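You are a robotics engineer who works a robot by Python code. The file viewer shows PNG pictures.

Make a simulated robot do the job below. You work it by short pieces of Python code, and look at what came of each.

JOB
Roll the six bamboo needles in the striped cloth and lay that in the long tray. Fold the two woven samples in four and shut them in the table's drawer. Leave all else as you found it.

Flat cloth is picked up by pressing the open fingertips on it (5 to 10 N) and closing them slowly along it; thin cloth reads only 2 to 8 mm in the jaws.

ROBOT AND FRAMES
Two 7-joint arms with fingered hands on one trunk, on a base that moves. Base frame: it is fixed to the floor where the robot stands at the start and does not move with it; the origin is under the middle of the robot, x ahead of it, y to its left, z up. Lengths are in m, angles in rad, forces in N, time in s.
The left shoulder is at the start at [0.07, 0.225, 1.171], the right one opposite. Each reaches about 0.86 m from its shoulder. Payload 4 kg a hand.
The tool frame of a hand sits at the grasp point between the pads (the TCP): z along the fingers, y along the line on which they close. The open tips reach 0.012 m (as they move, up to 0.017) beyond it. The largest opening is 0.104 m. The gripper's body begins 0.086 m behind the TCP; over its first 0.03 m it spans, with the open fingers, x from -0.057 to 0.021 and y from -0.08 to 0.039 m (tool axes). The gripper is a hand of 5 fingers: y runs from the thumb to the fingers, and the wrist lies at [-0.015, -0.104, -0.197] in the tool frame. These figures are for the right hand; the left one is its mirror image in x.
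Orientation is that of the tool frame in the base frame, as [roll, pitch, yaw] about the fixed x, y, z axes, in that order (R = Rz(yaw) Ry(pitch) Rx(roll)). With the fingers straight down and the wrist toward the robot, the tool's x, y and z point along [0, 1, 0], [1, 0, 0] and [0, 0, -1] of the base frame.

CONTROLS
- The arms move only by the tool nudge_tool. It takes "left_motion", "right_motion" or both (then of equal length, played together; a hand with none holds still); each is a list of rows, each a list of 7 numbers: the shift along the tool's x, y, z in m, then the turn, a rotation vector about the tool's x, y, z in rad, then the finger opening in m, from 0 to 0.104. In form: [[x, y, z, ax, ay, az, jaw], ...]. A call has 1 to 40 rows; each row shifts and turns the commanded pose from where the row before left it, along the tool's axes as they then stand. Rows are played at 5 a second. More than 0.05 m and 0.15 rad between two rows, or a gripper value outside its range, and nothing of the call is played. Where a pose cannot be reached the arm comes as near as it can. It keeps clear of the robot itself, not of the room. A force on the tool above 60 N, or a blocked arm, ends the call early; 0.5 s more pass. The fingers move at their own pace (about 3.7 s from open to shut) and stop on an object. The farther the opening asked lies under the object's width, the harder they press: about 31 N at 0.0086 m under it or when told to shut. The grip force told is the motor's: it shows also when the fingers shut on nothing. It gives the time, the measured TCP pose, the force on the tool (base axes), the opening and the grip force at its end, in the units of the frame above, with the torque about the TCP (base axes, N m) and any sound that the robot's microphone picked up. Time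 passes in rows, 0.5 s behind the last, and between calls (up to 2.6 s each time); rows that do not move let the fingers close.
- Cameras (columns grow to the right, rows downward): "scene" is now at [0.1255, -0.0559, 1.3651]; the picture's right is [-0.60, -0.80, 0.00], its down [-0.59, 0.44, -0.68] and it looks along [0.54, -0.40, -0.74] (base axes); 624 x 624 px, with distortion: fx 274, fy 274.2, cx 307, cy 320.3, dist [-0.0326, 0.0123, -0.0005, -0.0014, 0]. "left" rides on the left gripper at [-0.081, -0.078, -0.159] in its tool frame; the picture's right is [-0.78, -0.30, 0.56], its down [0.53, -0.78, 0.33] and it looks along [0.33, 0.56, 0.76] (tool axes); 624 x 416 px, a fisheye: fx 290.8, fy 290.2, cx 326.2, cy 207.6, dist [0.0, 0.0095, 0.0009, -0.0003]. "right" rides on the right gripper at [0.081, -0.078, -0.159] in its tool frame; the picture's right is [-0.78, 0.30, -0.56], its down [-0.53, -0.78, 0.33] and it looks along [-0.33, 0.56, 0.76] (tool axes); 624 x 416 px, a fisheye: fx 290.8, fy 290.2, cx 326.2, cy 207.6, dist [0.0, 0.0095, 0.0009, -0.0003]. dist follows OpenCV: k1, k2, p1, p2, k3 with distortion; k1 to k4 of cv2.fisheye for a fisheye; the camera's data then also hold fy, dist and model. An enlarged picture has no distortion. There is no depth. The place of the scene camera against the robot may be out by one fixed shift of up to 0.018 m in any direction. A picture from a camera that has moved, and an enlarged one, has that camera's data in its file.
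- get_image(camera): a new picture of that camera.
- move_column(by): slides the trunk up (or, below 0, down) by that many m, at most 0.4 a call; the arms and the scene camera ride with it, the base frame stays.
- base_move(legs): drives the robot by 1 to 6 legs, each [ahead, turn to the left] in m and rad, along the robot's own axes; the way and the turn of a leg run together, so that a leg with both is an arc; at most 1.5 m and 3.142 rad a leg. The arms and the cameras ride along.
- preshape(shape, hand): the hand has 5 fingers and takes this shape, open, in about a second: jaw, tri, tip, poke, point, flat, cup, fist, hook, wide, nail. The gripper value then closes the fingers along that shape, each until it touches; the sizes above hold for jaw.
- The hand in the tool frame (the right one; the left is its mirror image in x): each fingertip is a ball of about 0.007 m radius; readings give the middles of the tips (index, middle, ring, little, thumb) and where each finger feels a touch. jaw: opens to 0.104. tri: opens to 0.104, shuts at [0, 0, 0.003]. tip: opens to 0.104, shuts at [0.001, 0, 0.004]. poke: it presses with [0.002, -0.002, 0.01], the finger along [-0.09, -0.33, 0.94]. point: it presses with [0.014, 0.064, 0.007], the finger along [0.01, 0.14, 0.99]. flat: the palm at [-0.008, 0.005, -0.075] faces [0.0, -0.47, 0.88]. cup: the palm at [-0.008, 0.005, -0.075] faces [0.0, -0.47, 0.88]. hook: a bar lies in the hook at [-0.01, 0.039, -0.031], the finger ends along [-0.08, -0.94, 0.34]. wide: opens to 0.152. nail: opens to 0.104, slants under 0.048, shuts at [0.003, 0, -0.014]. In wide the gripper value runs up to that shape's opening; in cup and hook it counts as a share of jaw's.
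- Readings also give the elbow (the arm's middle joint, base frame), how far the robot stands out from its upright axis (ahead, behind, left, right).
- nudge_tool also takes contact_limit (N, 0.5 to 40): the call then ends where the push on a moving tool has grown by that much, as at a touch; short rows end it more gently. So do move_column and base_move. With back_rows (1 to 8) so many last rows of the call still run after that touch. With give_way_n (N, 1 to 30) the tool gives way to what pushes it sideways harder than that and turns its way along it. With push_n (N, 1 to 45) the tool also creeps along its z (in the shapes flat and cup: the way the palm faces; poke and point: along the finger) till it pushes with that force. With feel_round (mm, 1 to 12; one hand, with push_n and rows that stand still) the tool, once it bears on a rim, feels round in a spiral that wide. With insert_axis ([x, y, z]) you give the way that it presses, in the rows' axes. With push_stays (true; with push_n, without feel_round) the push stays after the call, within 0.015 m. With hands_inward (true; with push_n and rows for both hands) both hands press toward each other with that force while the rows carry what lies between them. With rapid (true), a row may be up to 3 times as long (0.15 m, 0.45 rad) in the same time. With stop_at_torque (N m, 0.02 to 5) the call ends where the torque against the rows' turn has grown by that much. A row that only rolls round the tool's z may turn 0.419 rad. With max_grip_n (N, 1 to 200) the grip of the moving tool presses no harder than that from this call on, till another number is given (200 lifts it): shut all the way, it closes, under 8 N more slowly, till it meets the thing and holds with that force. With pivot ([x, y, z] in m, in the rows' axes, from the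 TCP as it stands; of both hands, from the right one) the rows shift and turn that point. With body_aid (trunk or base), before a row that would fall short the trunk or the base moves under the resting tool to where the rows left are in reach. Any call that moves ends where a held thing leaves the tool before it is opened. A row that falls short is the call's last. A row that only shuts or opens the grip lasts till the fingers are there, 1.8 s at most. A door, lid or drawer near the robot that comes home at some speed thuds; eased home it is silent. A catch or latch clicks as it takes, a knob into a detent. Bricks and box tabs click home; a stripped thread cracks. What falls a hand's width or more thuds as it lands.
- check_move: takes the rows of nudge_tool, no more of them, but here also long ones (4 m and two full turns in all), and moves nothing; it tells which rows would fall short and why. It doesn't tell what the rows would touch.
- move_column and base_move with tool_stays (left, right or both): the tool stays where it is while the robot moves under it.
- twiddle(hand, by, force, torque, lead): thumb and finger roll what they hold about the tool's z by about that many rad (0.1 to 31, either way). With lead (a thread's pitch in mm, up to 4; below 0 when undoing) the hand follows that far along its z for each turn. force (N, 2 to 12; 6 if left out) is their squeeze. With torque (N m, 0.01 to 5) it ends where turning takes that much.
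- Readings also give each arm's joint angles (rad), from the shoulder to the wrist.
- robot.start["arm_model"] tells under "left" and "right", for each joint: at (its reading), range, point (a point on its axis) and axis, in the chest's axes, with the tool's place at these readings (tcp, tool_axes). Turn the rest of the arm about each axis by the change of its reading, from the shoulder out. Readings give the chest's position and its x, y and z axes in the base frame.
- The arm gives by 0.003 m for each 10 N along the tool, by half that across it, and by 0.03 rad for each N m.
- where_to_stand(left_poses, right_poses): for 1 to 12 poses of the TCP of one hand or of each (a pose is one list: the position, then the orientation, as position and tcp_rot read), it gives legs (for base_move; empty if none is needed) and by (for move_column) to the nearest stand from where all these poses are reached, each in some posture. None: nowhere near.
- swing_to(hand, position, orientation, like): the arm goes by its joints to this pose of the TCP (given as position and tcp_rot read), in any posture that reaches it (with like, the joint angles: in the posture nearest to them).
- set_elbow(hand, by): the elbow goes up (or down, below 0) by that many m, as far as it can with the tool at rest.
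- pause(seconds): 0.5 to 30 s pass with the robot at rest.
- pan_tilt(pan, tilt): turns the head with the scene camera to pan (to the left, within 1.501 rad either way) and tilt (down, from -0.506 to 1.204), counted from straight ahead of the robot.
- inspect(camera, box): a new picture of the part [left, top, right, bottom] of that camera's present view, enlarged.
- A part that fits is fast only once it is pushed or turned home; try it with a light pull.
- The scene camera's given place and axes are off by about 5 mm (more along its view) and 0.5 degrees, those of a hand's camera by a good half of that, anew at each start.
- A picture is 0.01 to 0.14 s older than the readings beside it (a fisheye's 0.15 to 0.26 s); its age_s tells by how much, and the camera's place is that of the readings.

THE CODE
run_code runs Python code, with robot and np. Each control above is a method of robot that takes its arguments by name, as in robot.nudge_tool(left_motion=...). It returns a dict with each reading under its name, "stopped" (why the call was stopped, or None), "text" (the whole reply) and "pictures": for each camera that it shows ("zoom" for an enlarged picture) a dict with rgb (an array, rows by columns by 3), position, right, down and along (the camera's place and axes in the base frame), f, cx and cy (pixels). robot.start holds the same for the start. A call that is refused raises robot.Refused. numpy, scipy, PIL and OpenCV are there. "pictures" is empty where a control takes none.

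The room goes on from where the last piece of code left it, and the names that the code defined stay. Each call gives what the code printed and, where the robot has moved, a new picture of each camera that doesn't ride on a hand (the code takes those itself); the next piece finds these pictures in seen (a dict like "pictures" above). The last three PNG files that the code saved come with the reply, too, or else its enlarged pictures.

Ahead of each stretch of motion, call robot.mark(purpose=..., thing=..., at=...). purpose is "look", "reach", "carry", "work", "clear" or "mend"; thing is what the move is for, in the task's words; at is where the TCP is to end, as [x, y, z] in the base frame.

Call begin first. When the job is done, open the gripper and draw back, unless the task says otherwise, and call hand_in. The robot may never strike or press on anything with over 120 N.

Request:
begin()

```text
The code runs in /workdir/runs/start0.
clock: 0.0
left_position: [0.4383, -0.0493, 0.8826]
left_tcp_rot: [-3.142, 0.0, 1.571]
left_ft_force: [0.0, 0.0, 0.0]
left_ft_torque: [0.0, 0.0, 0.0]
left_width: 0.1036
left_finger_force: 0.0
left_shape: jaw
left_fingertips: [[-0.0065, 0.0582, 0.003], [0.0115, 0.0592, 0.0037], [0.0276, 0.06, 0.0001], [0.0434, 0.0576, -0.019], [0.0001, -0.0591, 0.0022]]
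left_joint angles: [1.311, 0.202, -1.634, 1.997, 0.658, -1.71, 1.756]
left_elbow: [0.386, 0.272, 1.085]
right_position: [0.2792, -0.4255, 0.8092]
right_tcp_rot: [-3.142, -0.002, 1.571]
right_ft_force: [0.0, 0.0, 0.0]
right_ft_torque: [0.0, 0.0, 0.0]
right_width: 0.1036
right_finger_force: 0.2
right_shape: jaw
right_fingertips: [[0.0058, 0.0581, 0.0028], [-0.012, 0.0586, 0.0038], [-0.028, 0.0587, 0.0004], [-0.0435, 0.057, -0.0193], [-0.0004, -0.0581, 0.0023]]
right_joint angles: [-0.848, 0.511, 0.735, 2.328, 0.911, -1.079, -0.099]
right_elbow: [-0.131, -0.398, 0.974]
trunk travel left (down, up): [-0.666, 0.274]
robot x, y, heading: [-0.0026, 0.0007, 0.009]
stands out: [0.51, 0.27, 0.33, 0.49]
chest position: [0.0001, -0.0002, 1.1705]
chest axes: [[1.0, 0.0, -0.0001], [0.0, 1.0, 0.0001], [0.0001, -0.0001, 1.0]]
head pan, tilt: [-0.637, 0.829]
at 0 s; pictures: scene
```

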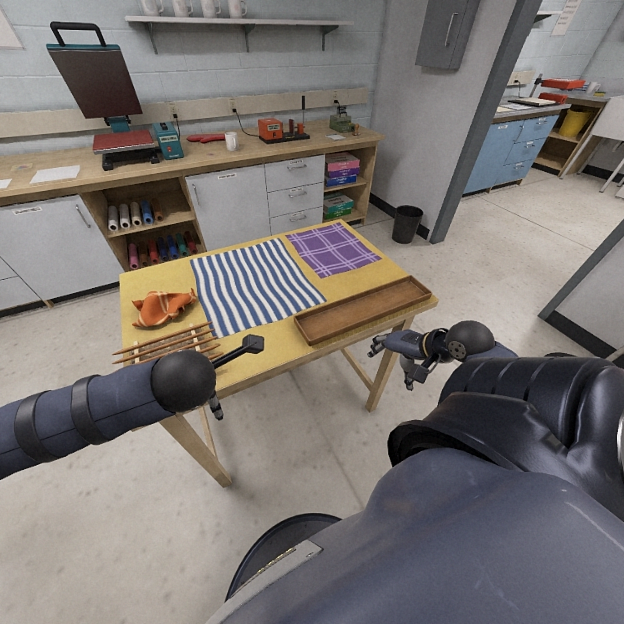

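```python
print(robot.start.keys())
print(robot.start['text'])
import json
print(robot.start['arm_model'])
p=robot.start['pictures']['scene']
print({k:v for k,v in p.items() if k!='rgb'})
r=robot.inspect(camera='scene',box=[100,190,460,450])
print(r['text'])
r=robot.inspect(camera='scene',box=[100,270,260,400])
r=robot.inspect(camera='scene',box=[270,200,450,380])
```

```text
dict_keys(['stopped', 'text', 'clock', 'left_position', 'left_tcp_rot', 'left_ft_force', 'left_ft_torque', 'left_width', 'left_finger_force', 'left_shape', 'left_fingertips', 'left_joint angles', 'left_elbow', 'right_position', 'right_tcp_rot', 'right_ft_force', 'right_ft_torque', 'right_width', 'right_finger_force', 'right_shape', 'right_fingertips', 'right_joint angles', 'right_elbow', 'trunk travel left (down, up)', 'robot x, y, heading', 'stands out', 'chest position', 'chest axes', 'head pan, tilt', 'pictures', 'arm_model'])
clock: 0.0
left_position: [0.4383, -0.0493, 0.8826]
left_tcp_rot: [-3.142, 0.0, 1.571]
left_ft_force: [0.0, 0.0, 0.0]
left_ft_torque: [0.0, 0.0, 0.0]
left_width: 0.1036
left_finger_force: 0.0
left_shape: jaw
left_fingertips: [[-0.0065, 0.0582, 0.003], [0.0115, 0.0592, 0.0037], [0.0276, 0.06, 0.0001], [0.0434, 0.0576, -0.019], [0.0001, -0.0591, 0.0022]]
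left_joint angles: [1.311, 0.202, -1.634, 1.997, 0.658, -1.71, 1.756]
left_elbow: [0.386, 0.272, 1.085]
right_position: [0.2792, -0.4255, 0.8092]
right_tcp_rot: [-3.142, -0.002, 1.571]
right_ft_force: [0.0, 0.0, 0.0]
right_ft_torque: [0.0, 0.0, 0.0]
right_width: 0.1036
right_finger_force: 0.2
right_shape: jaw
right_fingertips: [[0.0058, 0.0581, 0.0028], [-0.012, 0.0586, 0.0038], [-0.028, 0.0587, 0.0004], [-0.0435, 0.057, -0.0193], [-0.0004, -0.0581, 0.0023]]
right_joint angles: [-0.848, 0.511, 0.735, 2.328, 0.911, -1.079, -0.099]
right_elbow: [-0.131, -0.398, 0.974]
trunk travel left (down, up): [-0.666, 0.274]
robot x, y, heading: [-0.0026, 0.0007, 0.009]
stands out: [0.51, 0.27, 0.33, 0.49]
chest position: [0.0001, -0.0002, 1.1705]
chest axes: [[1.0, 0.0, -0.0001], [0.0, 1.0, 0.0001], [0.0001, -0.0001, 1.0]]
head pan, tilt: [-0.637, 0.829]
{'left': {'at': [1.31039, 0.20298, -1.63415, 1.99613, 0.65816, -1.7099, 1.75563], 'range': [[-1.15192, 2.96706], [-0.40143, 2.56563], [-2.56563, 2.56563], [0.03491, 2.51327], [-2.86234, 2.86234], [-2.00713, 2.00713], [-3.00197, 3.00197]], 'point': [[0.0699, 0.1552, 0.0001], [0.0699, 0.2252, 0.0], [0.1636, 0.2451, -0.0249], [0.3858, 0.2721, -0.0854], [0.3818, 0.1711, -0.0908], [0.3337, -0.0341, -0.0905], [0.3668, -0.0341, -0.1344]], 'axis': [[0.0, -1.0, 0.0001], [0.2573, 0.0001, 0.9663], [-0.9465, -0.2015, 0.252], [-0.2691, 0.0619, -0.9611], [0.2284, 0.9736, -0.0013], [-0.7852, 0.1834, -0.5915], [-0.6017, -0.0003, 0.7987]], 'slides': [False, False, False, False, False, False, False], 'tcp': [0.4381, -0.0491, -0.2878], 'tool_axes': [[-0.0004, 1.0, 0.0], [1.0, 0.0004, -0.0001], [-0.0001, 0.0, -1.0]]}, 'right': {'at': [-0.84858, 0.51173, 0.73409, 2.32827, 0.91176, -1.07774, -0.09931], 'range': [[-1.15192, 2.96706], [-0.40143, 2.56563], [-2.56563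, 2.56563], [0.03491, 2.51327], [-2.86234, 2.86234], [-2.00713, 2.00713], [-3.00197, 3.00197]], 'point': [[0.0699, -0.1548, 0.0001], [0.0699, -0.2248, 0.0001], [0.0051, -0.2733, -0.057], [-0.1313, -0.3981, -0.1969], [-0.0329, -0.422, -0.1952], [0.1747, -0.4405, -0.1638], [0.2078, -0.4405, -0.2077]], 'axis': [[0.0, -1.0, 0.0001], [-0.6611, 0.0001, 0.7503], [-0.6542, -0.4898, -0.5764], [-0.1701, -0.6473, 0.743], [0.9849, -0.0879, 0.1489], [-0.0796, -0.995, -0.0609], [0.6013, 0.0008, -0.799]], 'slides': [False, False, False, False, False, False, False], 'tcp': [0.279, -0.4253, -0.3611], 'tool_axes': [[0.0003, 1.0, 0.0012], [1.0, -0.0003, -0.0006], [-0.0006, 0.0012, -1.0]]}}
{'position': array([ 0.1255, -0.0559,  1.3651]), 'right': array([-0.5952, -0.8036,  0.    ]), 'down': array([-0.5929,  0.4392, -0.675 ]), 'along': array([ 0.5424, -0.4018, -0.7378]), 'f': 274.0, 'cx': 307.0, 'cy': 320.3, 'fy': 274.2, 'dist': array([-0.0326,  0.0123, -0.0005, -0.0014,  0.    ]), 'model': 'radial', 'age_s': 0.019}
1.71 times; it has an f, cx and cy of its own
at 0 s; pictures: 002_zoom.png, 003_zoom.png, 004_zoom.png
```

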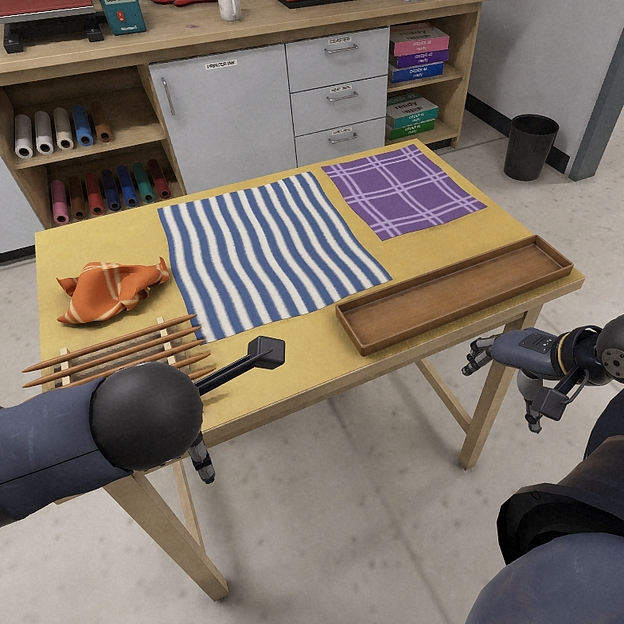

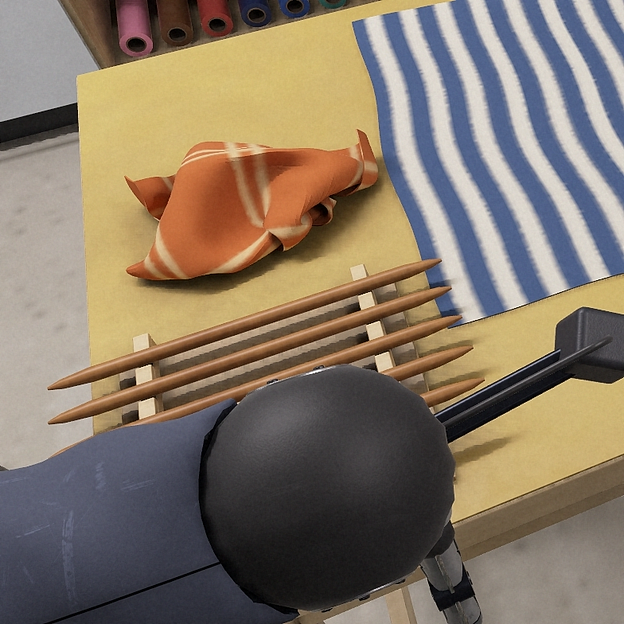

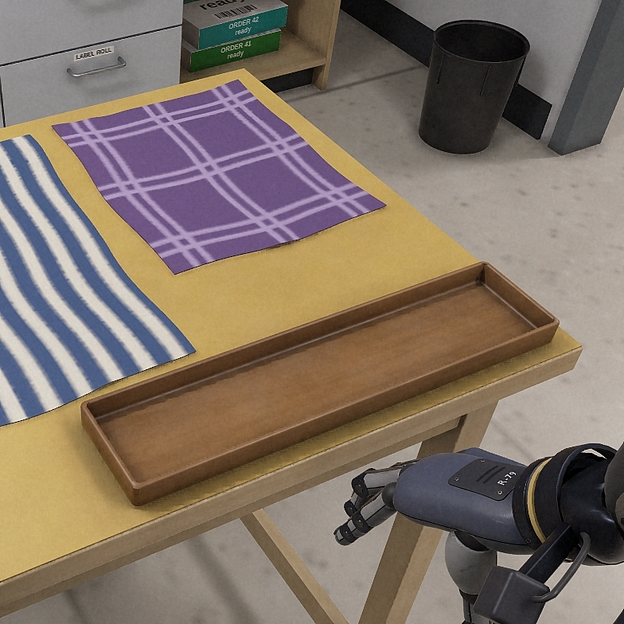

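```python
from PIL import Image
import cv2
L=robot.get_image(camera='left'); R=robot.get_image(camera='right')
print(L['text'])
pl=L['pictures']['left']; pr=R['pictures']['right']
print({k:v for k,v in pl.items() if k!='rgb'})
print({k:v for k,v in pr.items() if k!='rgb'})
Image.fromarray(pl['rgb']).resize((1248,832),Image.LANCZOS).save('l.png')
Image.fromarray(pr['rgb']).resize((1248,832),Image.LANCZOS).save('r.png')
z=robot.inspect(camera='scene',box=[140,300,440,500])
Image.fromarray(z['pictures']['zoom']['rgb']).save('z.png')
print({k:v for k,v in z['pictures']['zoom'].items() if k!='rgb'})
```

```text
taken
{'position': array([ 0.3604, -0.1309,  1.042 ]), 'right': array([-0.2962, -0.7762, -0.5565]), 'down': array([-0.7772,  0.5347, -0.332 ]), 'along': array([ 0.5553,  0.3342, -0.7616]), 'f': 290.8, 'cx': 326.2, 'cy': 207.6, 'fy': 290.2, 'dist': array([ 0.    ,  0.0095,  0.0009, -0.0003]), 'model': 'fisheye', 'age_s': 0.21}
{'position': array([ 0.2006, -0.3452,  0.9686]), 'right': array([ 0.2963, -0.7768,  0.5557]), 'down': array([-0.7774, -0.5341, -0.3322]), 'along': array([ 0.5548, -0.3335, -0.7622]), 'f': 290.8, 'cx': 326.2, 'cy': 207.6, 'fy': 290.2, 'dist': array([ 0.    ,  0.0095,  0.0009, -0.0003]), 'model': 'fisheye', 'age_s': 0.188}
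{'position': array([ 0.1255, -0.0559,  1.3651]), 'right': array([-0.5952, -0.8036,  0.    ]), 'down': array([-0.5929,  0.4392, -0.675 ]), 'along': array([ 0.5424, -0.4018, -0.7378]), 'f': 559.7, 'cx': 346.4, 'cy': 145.8, 'age_s': 0.019}
at 0 s; pictures: l.png, r.png, z.png
```

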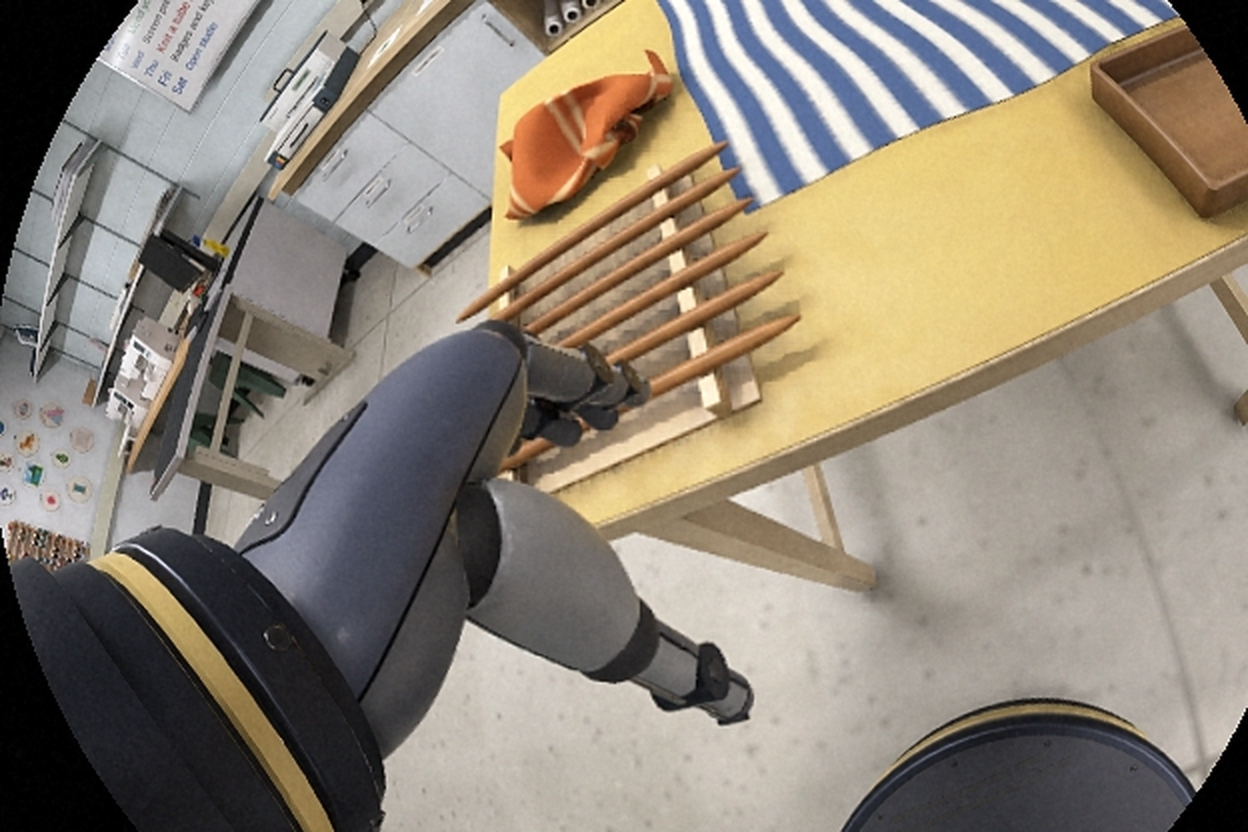

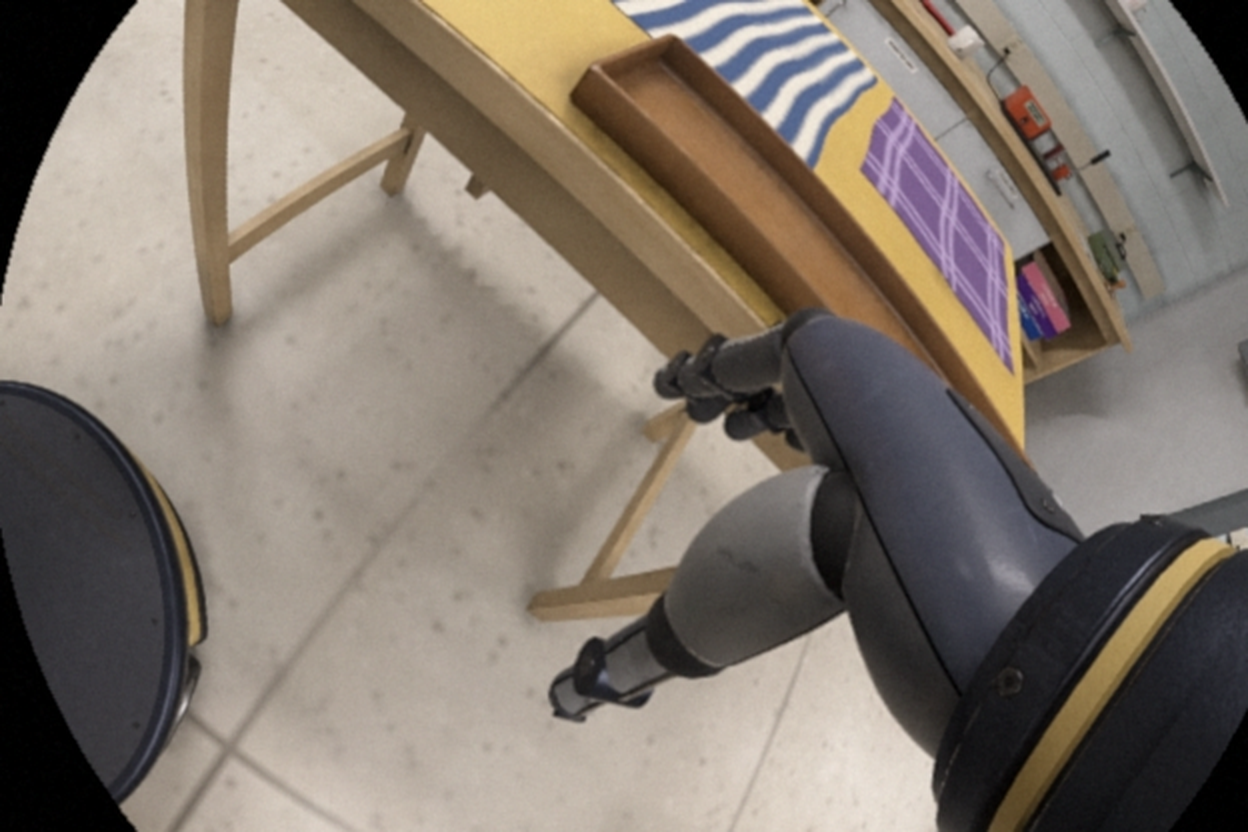

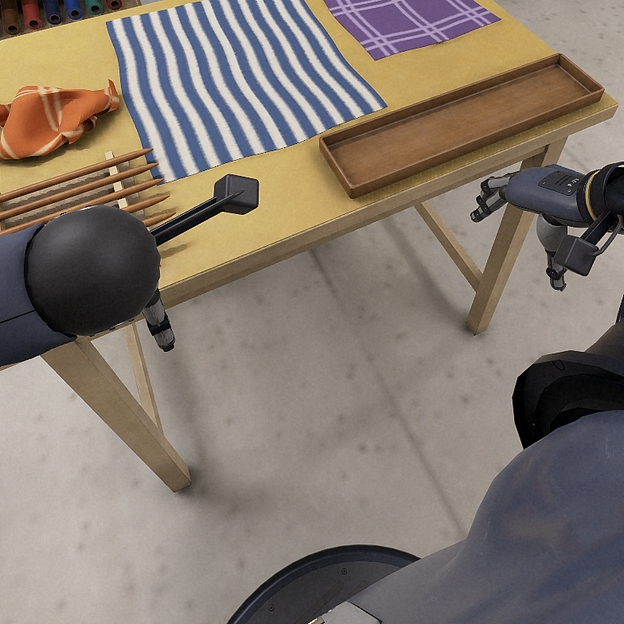

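```python
lib = r'''
import numpy as np, cv2
from PIL import Image, ImageDraw
from scipy.spatial.transform import Rotation as Rot
def ray(p,u,v):
    f=p['f']; fy=p.get('fy',f); m=p.get('model',None)
    K=np.array([[f,0,p['cx']],[0,fy,p['cy']],[0,0,1.]])
    if m=='fisheye':
        xd=(u-p['cx'])/f; yd=(v-p['cy'])/fy; td=np.hypot(xd,yd); k=p['dist']; th=td
        for _ in range(20):
            th=td/(1+k[0]*th**2+k[1]*th**4+k[2]*th**6+k[3]*th**8)
        s=np.sin(th)/max(td,1e-9); d=np.array([xd*s,yd*s,np.cos(th)])
    elif m=='radial':
        q=cv2.undistortPoints(np.array([[[u,v]]],float),K,np.array(p['dist'],float))[0,0]; d=np.array([q[0],q[1],1])
    else:
        d=np.array([(u-p['cx'])/f,(v-p['cy'])/fy,1])
    w=d[0]*np.array(p['right'])+d[1]*np.array(p['down'])+d[2]*np.array(p['along'])
    return np.array(p['position'],float),w/np.linalg.norm(w)
def proj(p,X):
    X=np.asarray(X,float); D=X-np.array(p['position'])
    x=D@np.array(p['right']); y=D@np.array(p['down']); z=D@np.array(p['along'])
    f=p['f']; fy=p.get('fy',f); m=p.get('model',None)
    if m=='fisheye':
        r=np.hypot(x,y); th=np.arctan2(r,z); k=p['dist']
        td=th*(1+k[0]*th**2+k[1]*th**4+k[2]*th**6+k[3]*th**8); s=td/np.maximum(r,1e-9)
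        a,b=x*s,y*s
    elif m=='radial':
        z=np.where(z>1e-3,z,1e-3)
        a0,b0=x/z,y/z; r2=a0*a0+b0*b0; k1,k2,p1,p2,k3=p['dist']; c=1+k1*r2+k2*r2**2+k3*r2**3
        a=a0*c+2*p1*a0*b0+p2*(r2+2*a0*a0); b=b0*c+p1*(r2+2*b0*b0)+2*p2*a0*b0
    else:
        z=np.where(z>1e-3,z,1e-3)
        a,b=x/z,y/z
    return np.stack([a*f+p['cx'],b*fy+p['cy']],-1)
def onz(p,u,v,z):
    o,d=ray(p,u,v); return o+d*(z-o[2])/d[2]
def tri(*obs):
    A=np.zeros((3,3)); b=np.zeros(3); rs=[]
    for p,u,v in obs:
        o,d=ray(p,u,v); M=np.eye(3)-np.outer(d,d); A+=M; b+=M@o; rs.append((o,M))
    X=np.linalg.solve(A,b)
    return X.round(4),[round(float(np.linalg.norm(M@(X-o))),4) for o,M in rs]
def ortho(p,z,x0,x1,y0,y1,res=0.001,fn=None,grid=0.05,pts=None):
    # top view: up=+x, left=+y
    xs=np.arange(x1,x0,-res); ys=np.arange(y1,y0,-res)
    Y,X=np.meshgrid(ys,xs); P=np.stack([X,Y,np.full_like(X,z)],-1)
    uv=proj(p,P.reshape(-1,3)).reshape(X.shape+(2,)).astype(np.float32)
    im=cv2.remap(np.ascontiguousarray(p['rgb']),uv[...,0],uv[...,1],cv2.INTER_CUBIC)
    I=Image.fromarray(im); d=ImageDraw.Draw(I,'RGBA')
    if grid:
        for gx in np.arange(np.ceil(x0/grid)*grid,x1,grid):
            r=(x1-gx)/res; d.line([(0,r),(I.width,r)],fill=(0,255,255,70)); d.text((2,r-10),'%.2f'%gx,fill=(255,0,0,255))
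        for gy in np.arange(np.ceil(y0/grid)*grid,y1,grid):
            c=(y1-gy)/res; d.line([(c,0),(c,I.height)],fill=(0,255,255,70)); d.text((c+2,2),'%.2f'%gy,fill=(255,0,0,255))
    if pts is not None:
        for q in pts:
            c=(y1-q[1])/res; r=(x1-q[0])/res; d.ellipse([c-3,r-3,c+3,r+3],outline=(255,0,0,255))
    if fn: I.save(fn)
    return I
def save(p,fn,s=2):
    im=Image.fromarray(p['rgb']); im.resize((int(im.width*s),int(im.height*s)),Image.LANCZOS).save(fn)
'''
open('lib.py','w').write(lib); exec(lib)
np.set_printoptions(precision=4,suppress=True)
ps=robot.start['pictures']['scene']
z1=robot.inspect(camera='scene',box=[100,270,260,400])['pictures']['zoom']
z2=robot.inspect(camera='scene',box=[270,200,450,380])['pictures']['zoom']
h=lambda u,v:((u+.5)/2-.5,(v+.5)/2-.5)
print('needle tips')
for a,b in [((441,261),(727,144)),((451,288),(741,170)),((462,317),(753,201)),((473,347),(767,234)),((484,380),(783,273))]:
    print(tri((z1,*a),(pl,*h(*b))))
print('left tip',tri((z1,48,388),(pl,*h(457,321))))
print('cloth corner',tri((z1,449,328),(pl,*h(750,212))))
print('tray near-left bottom',tri((z2,136,505),(pl,*h(1205,217)),(pr,*h(571,98))))
print('tray near-left top',tri((z2,134,487),(pl,*h(1214,185)),(pr,*h(592,66))))
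print('tray far-left top',tri((z2,82,404),(pl,*h(1092,64)),(pr,*h(670,36))))
print('purple near left',tri((z2,175,274),(pr,*h(861,168))))
print('purple near right',tri((z2,386,206),(pr,*h(1013,373))))
print('purple far left',tri((z2,52,125),(pr,*h(896,97))))
print('stripe near right',tri((z2,195,352),(pr,*h(814,169))))
print('table far left',tri((z1,77,77),(pl,*h(500,96))))
```

```text
needle tips
(array([ 0.6979, -0.1484,  0.7939]), [0.0009, 0.0009])
(array([ 0.6789, -0.1448,  0.7832]), [0.0013, 0.0013])
(array([ 0.6459, -0.1387,  0.7847]), [0.0026, 0.0026])
(array([ 0.6114, -0.133 ,  0.789 ]), [0.0034, 0.0034])
(array([ 0.5718, -0.1267,  0.7992]), [0.004, 0.004])
left tip (array([0.7188, 0.1001, 0.8155]), [0.0031, 0.0031])
cloth corner (array([ 0.6688, -0.1319,  0.756 ]), [0.0014, 0.0014])
tray near-left bottom (array([ 0.4556, -0.3146,  0.8037]), [0.0062, 0.0046, 0.0021])
tray near-left top (array([ 0.4558, -0.3138,  0.8263]), [0.0067, 0.005, 0.0024])
tray far-left top (array([ 0.5494, -0.3313,  0.8239]), [0.0055, 0.0046, 0.0023])
purple near left (array([ 0.6661, -0.5163,  0.7968]), [0.003, 0.003])
purple near right (array([ 0.6198, -0.7626,  0.7974]), [0.0053, 0.0053])
purple far left (array([ 0.963 , -0.5738,  0.7973]), [0.0055, 0.0055])
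stripe near right (array([ 0.5632, -0.457 ,  0.8079]), [0.0044, 0.0044])
table far left (array([1.0908, 0.0177, 0.794 ]), [0.0, 0.0])
at 0 s; pictures: 008_zoom.png, 009_zoom.png
```

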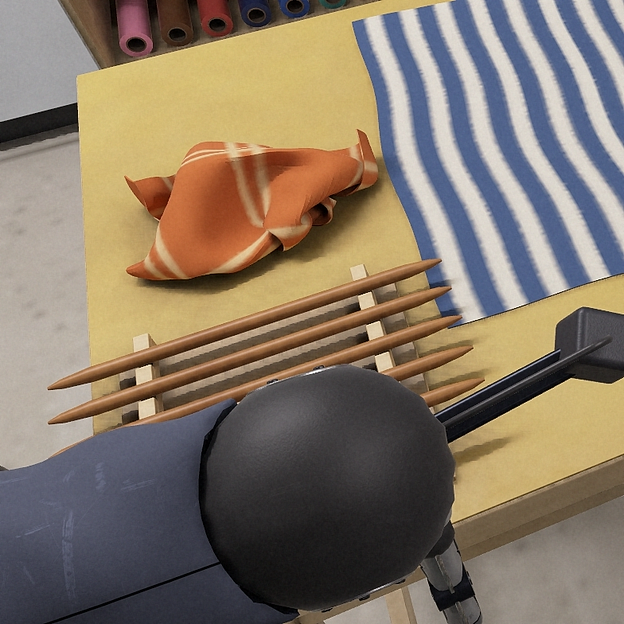

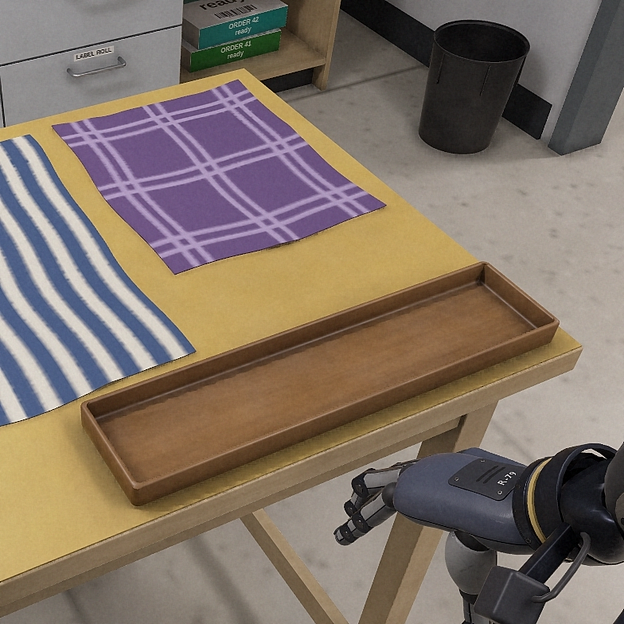

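```python
z0=robot.inspect(camera='scene',box=[100,190,460,450])['pictures']['zoom']
ortho(z0,0.795,0.25,1.2,-0.95,0.25,res=0.001,fn='o1.png',grid=0.1)
ortho(pl,0.795,0.25,1.2,-0.95,0.25,res=0.001,fn='o2.png',grid=0.1)
ortho(pr,0.795,0.25,1.2,-0.95,0.25,res=0.001,fn='o3.png',grid=0.1)
```

```text
at 0 s; pictures: o1.png, o2.png, o3.png
```

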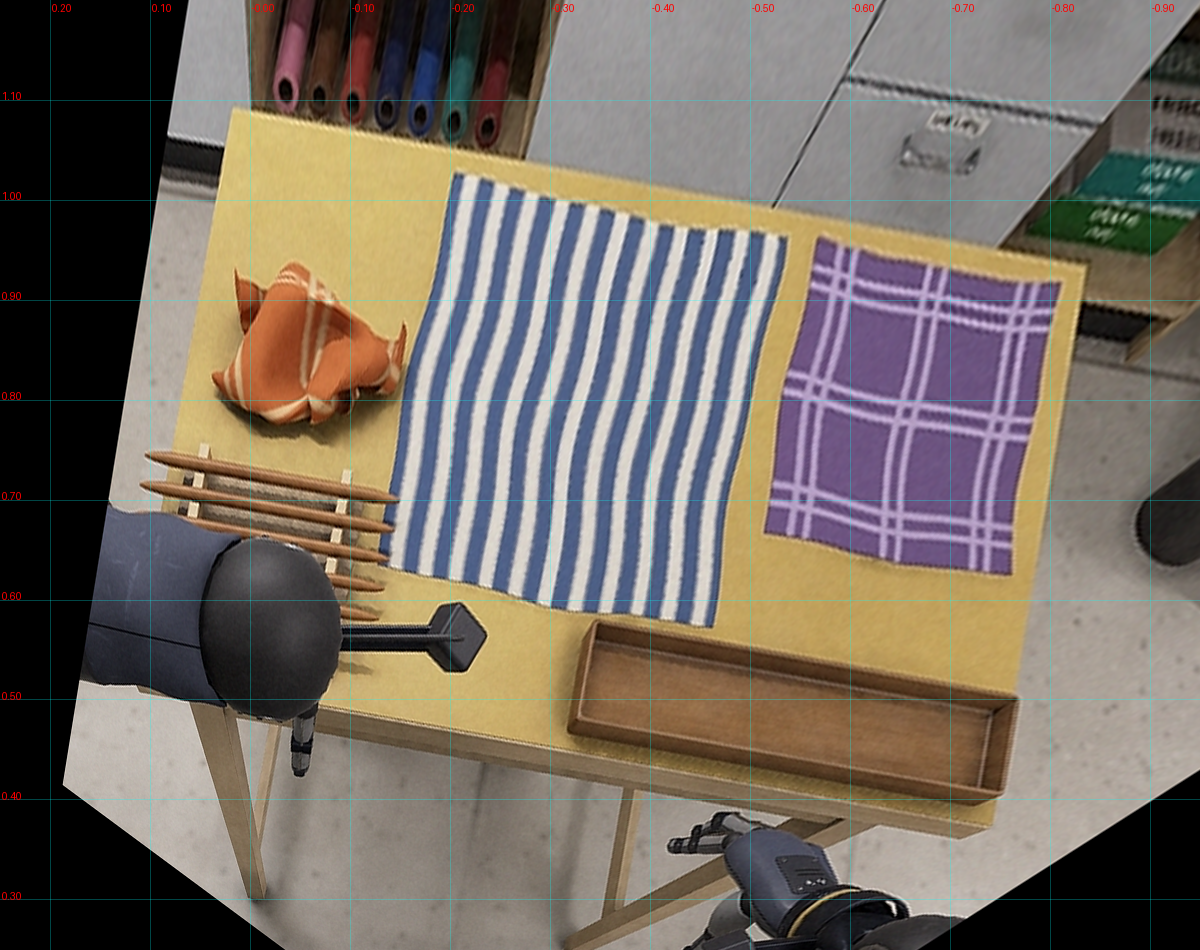

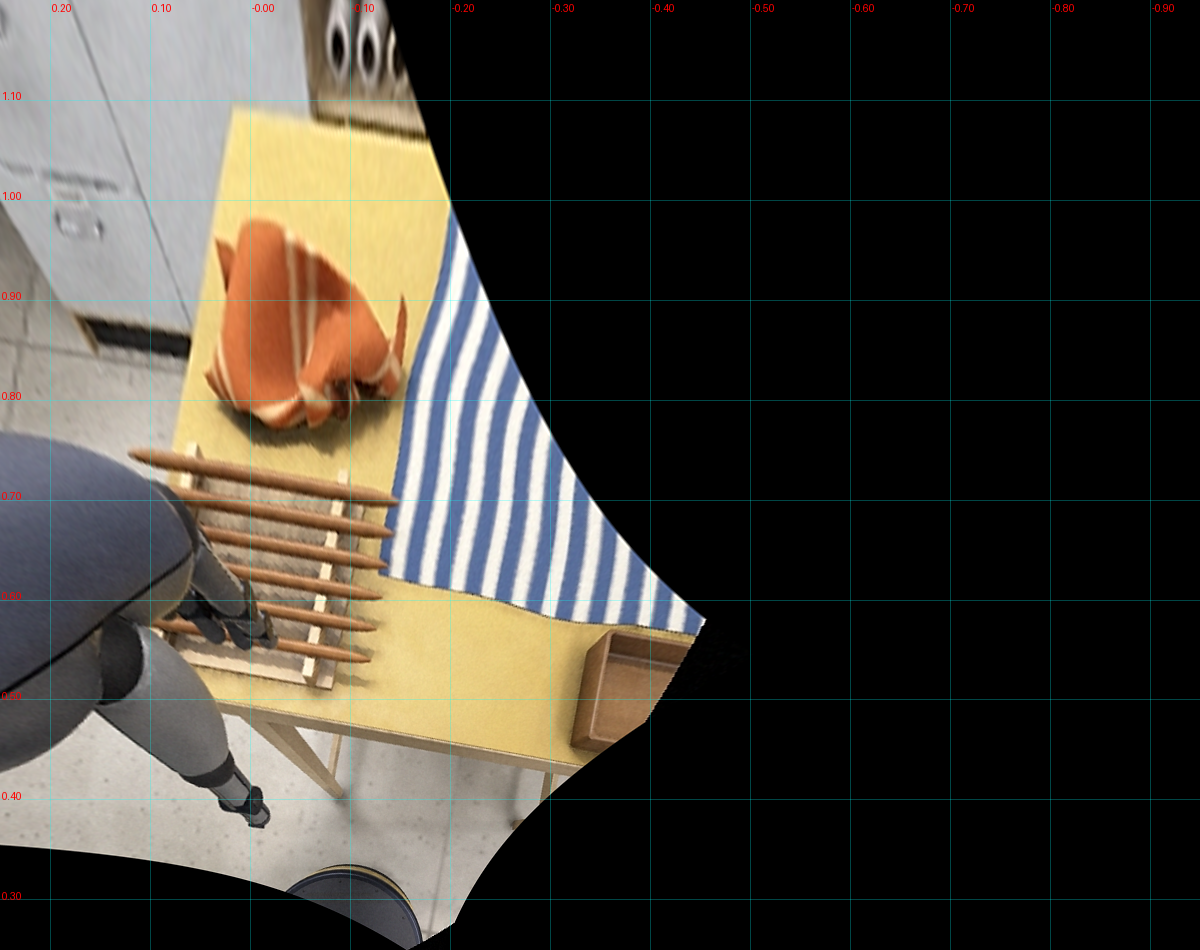

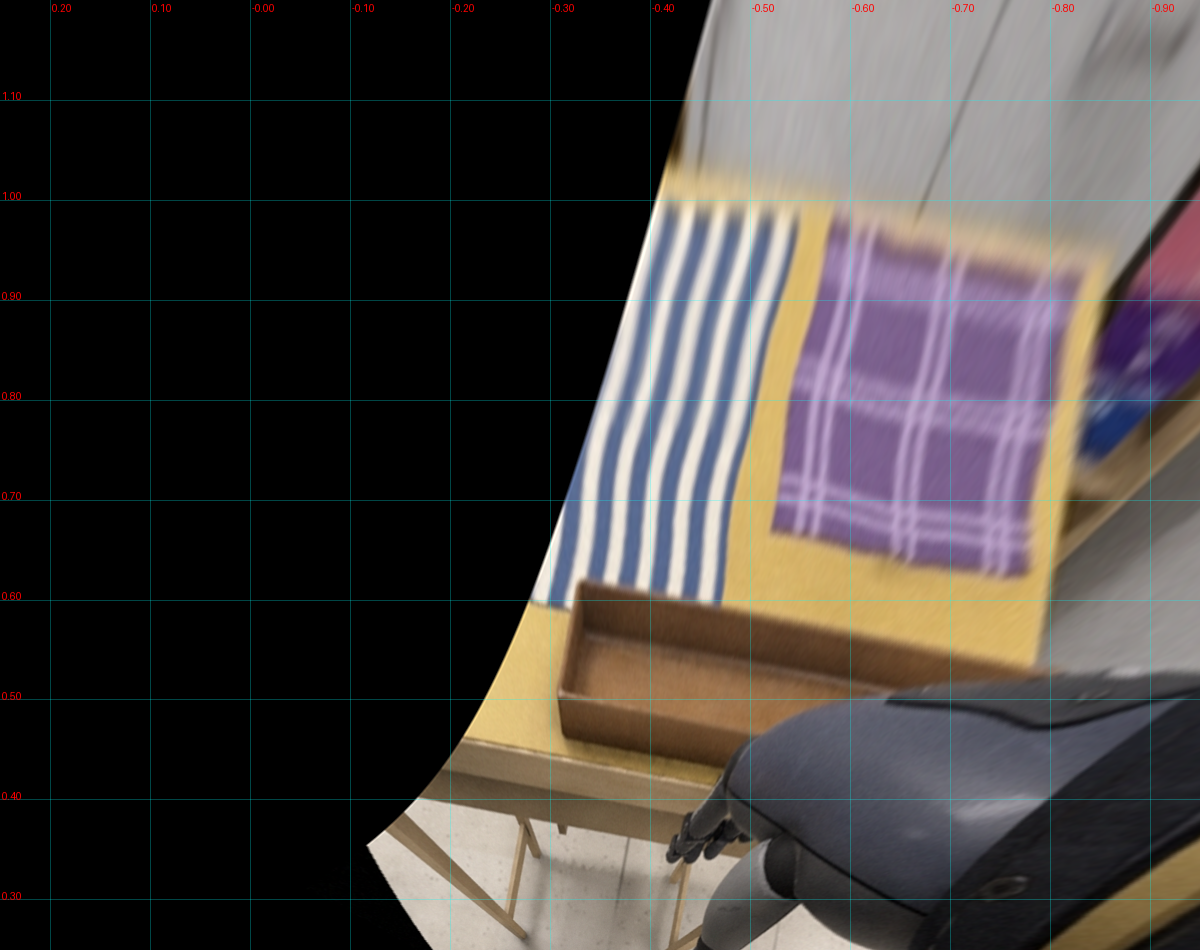

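```python
a=robot.inspect(camera='right',box=[130,0,330,200])['pictures']['zoom']
b=robot.inspect(camera='right',box=[250,100,450,330])['pictures']['zoom']
c=robot.inspect(camera='left',box=[260,140,560,340])['pictures']['zoom']
def bright(p,fn,g=0.7,s=1.5):
    im=(255*(p['rgb']/255.)**g).astype(np.uint8); I=Image.fromarray(im); I.resize((int(I.width*s),int(I.height*s)),Image.LANCZOS).save(fn)
bright(a,'a.png');bright(b,'b.png');bright(c,'c.png')
```

```text
at 0 s; pictures: a.png, b.png, c.png
```

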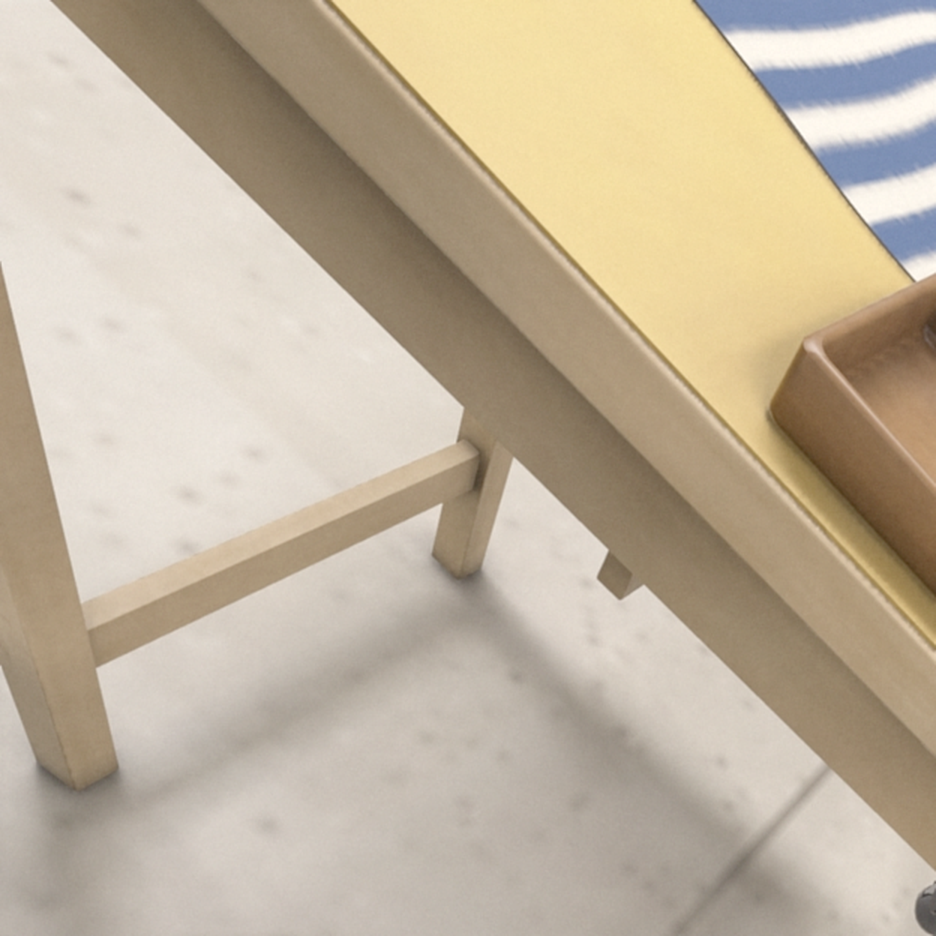

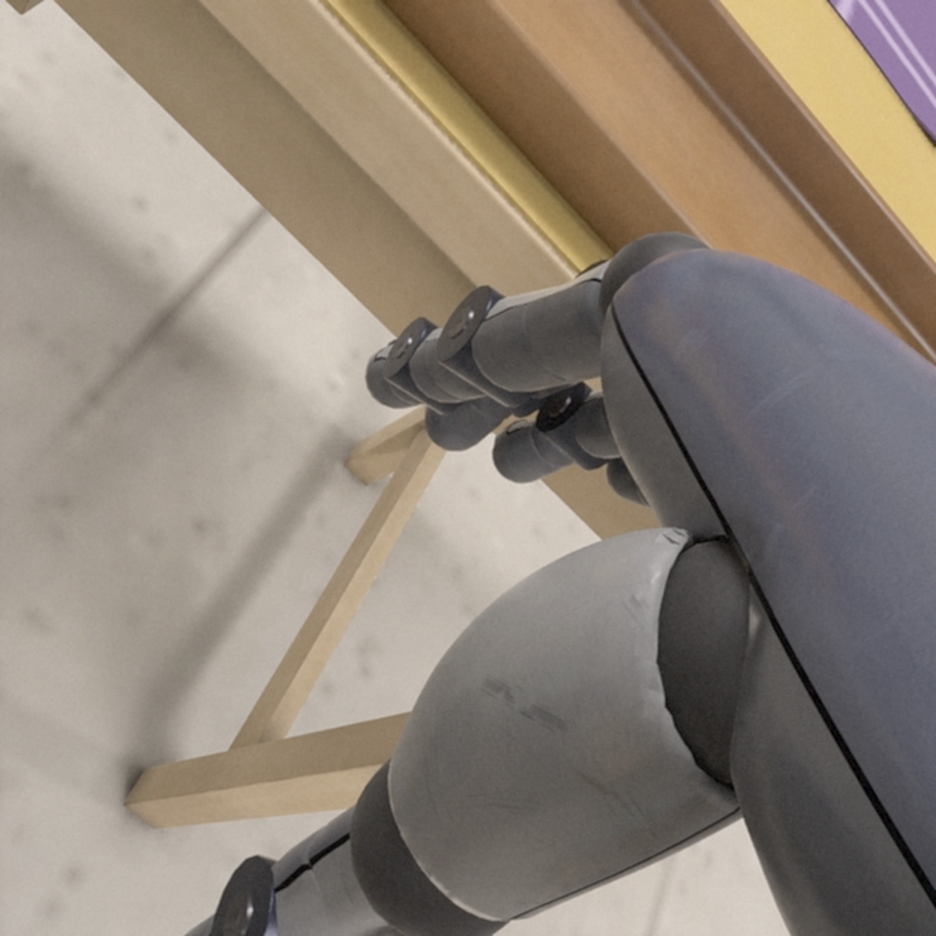

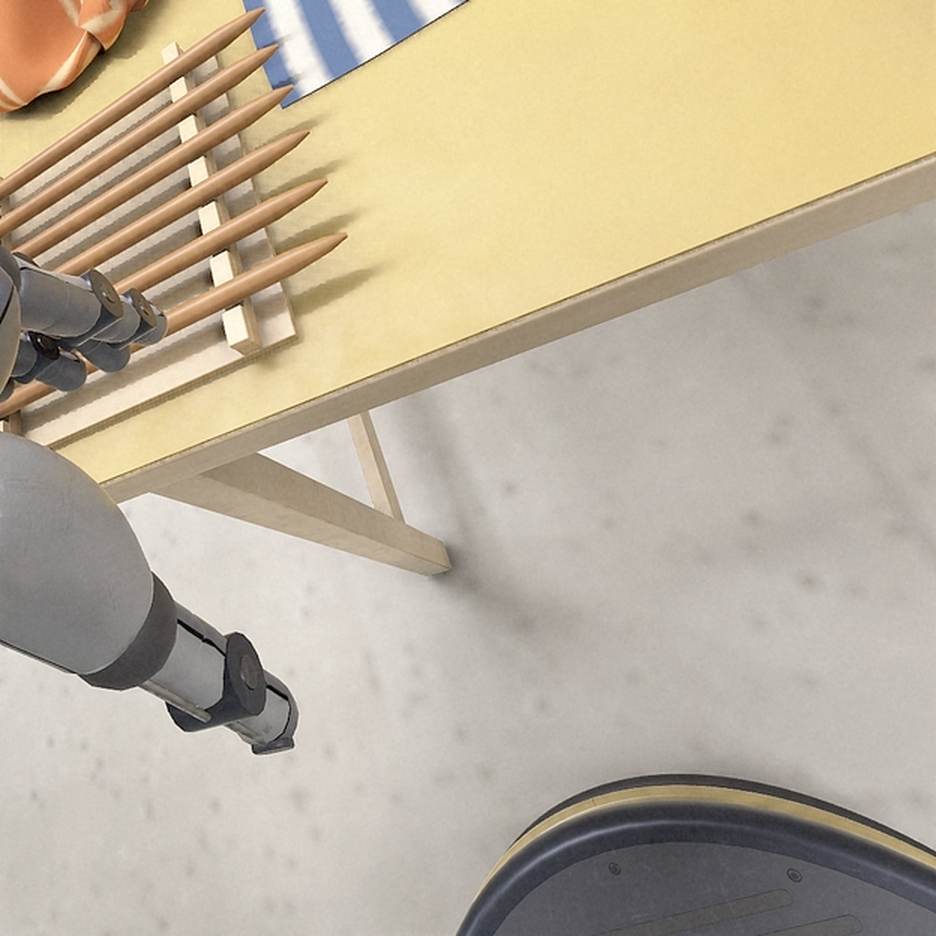

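```python
yawT=-0.1816
U=np.array([np.cos(yawT),np.sin(yawT),0]); V=np.array([-np.sin(yawT),np.cos(yawT),0])
C0=(np.array([1.092,0.017,0])+np.array([0.372,-0.742,0]))/2
def toT(X): 
    X=np.asarray(X,float); return np.array([(X-C0)@U,(X-C0)@V,X[2]])
print(C0,[toT(q) for q in ([1.092,0.017,0],[0.935,-0.838,0],[0.372,-0.742,0])], toT([0,0,0]))
for z in [0.7,0.68,0.66,0.64,0.62,0.6]:
    print(z,toT(onz(a,620/1.5,598/1.5,z)),toT(onz(a,598/1.5,577/1.5,z)))
print('legs',toT(onz(a,78/1.5,788/1.5,0)),toT(onz(a,458/1.5,576/1.5,0)),toT(onz(b,127/1.5,805/1.5,0)),toT(onz(b,345/1.5,463/1.5,0)))
ortho(ps,0,-1,3.2,-3,1.5,res=0.004,fn='o1.png',grid=0.5)
ortho(pl,0,-1,3.2,-1.5,3,res=0.004,fn='o2.png',grid=0.5)
```

```text
[ 0.732  -0.3625  0.    ] [array([0.2855, 0.4383, 0.    ]), array([ 0.2855, -0.431 ,  0.    ]), array([-0.2855, -0.4383,  0.    ])] [-0.7854  0.2243  0.    ]
0.7 [-0.2823  0.0117  0.7   ] [-0.2824  0.022   0.7   ]
0.68 [-0.2642  0.0185  0.68  ] [-0.2642  0.0295  0.68  ]
0.66 [-0.246   0.0252  0.66  ] [-0.2461  0.037   0.66  ]
0.64 [-0.2279  0.032   0.64  ] [-0.228   0.0445  0.64  ]
0.62 [-0.2098  0.0387  0.62  ] [-0.2099  0.052   0.62  ]
0.6 [-0.1916  0.0455  0.6   ] [-0.1917  0.0595  0.6   ]
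legs [-0.2622  0.3686  0.    ] [0.1962 0.3701 0.    ] [-0.2648 -0.3708  0.    ] [ 0.1928 -0.3684  0.    ]
at 0 s; pictures: o1.png, o2.png
```

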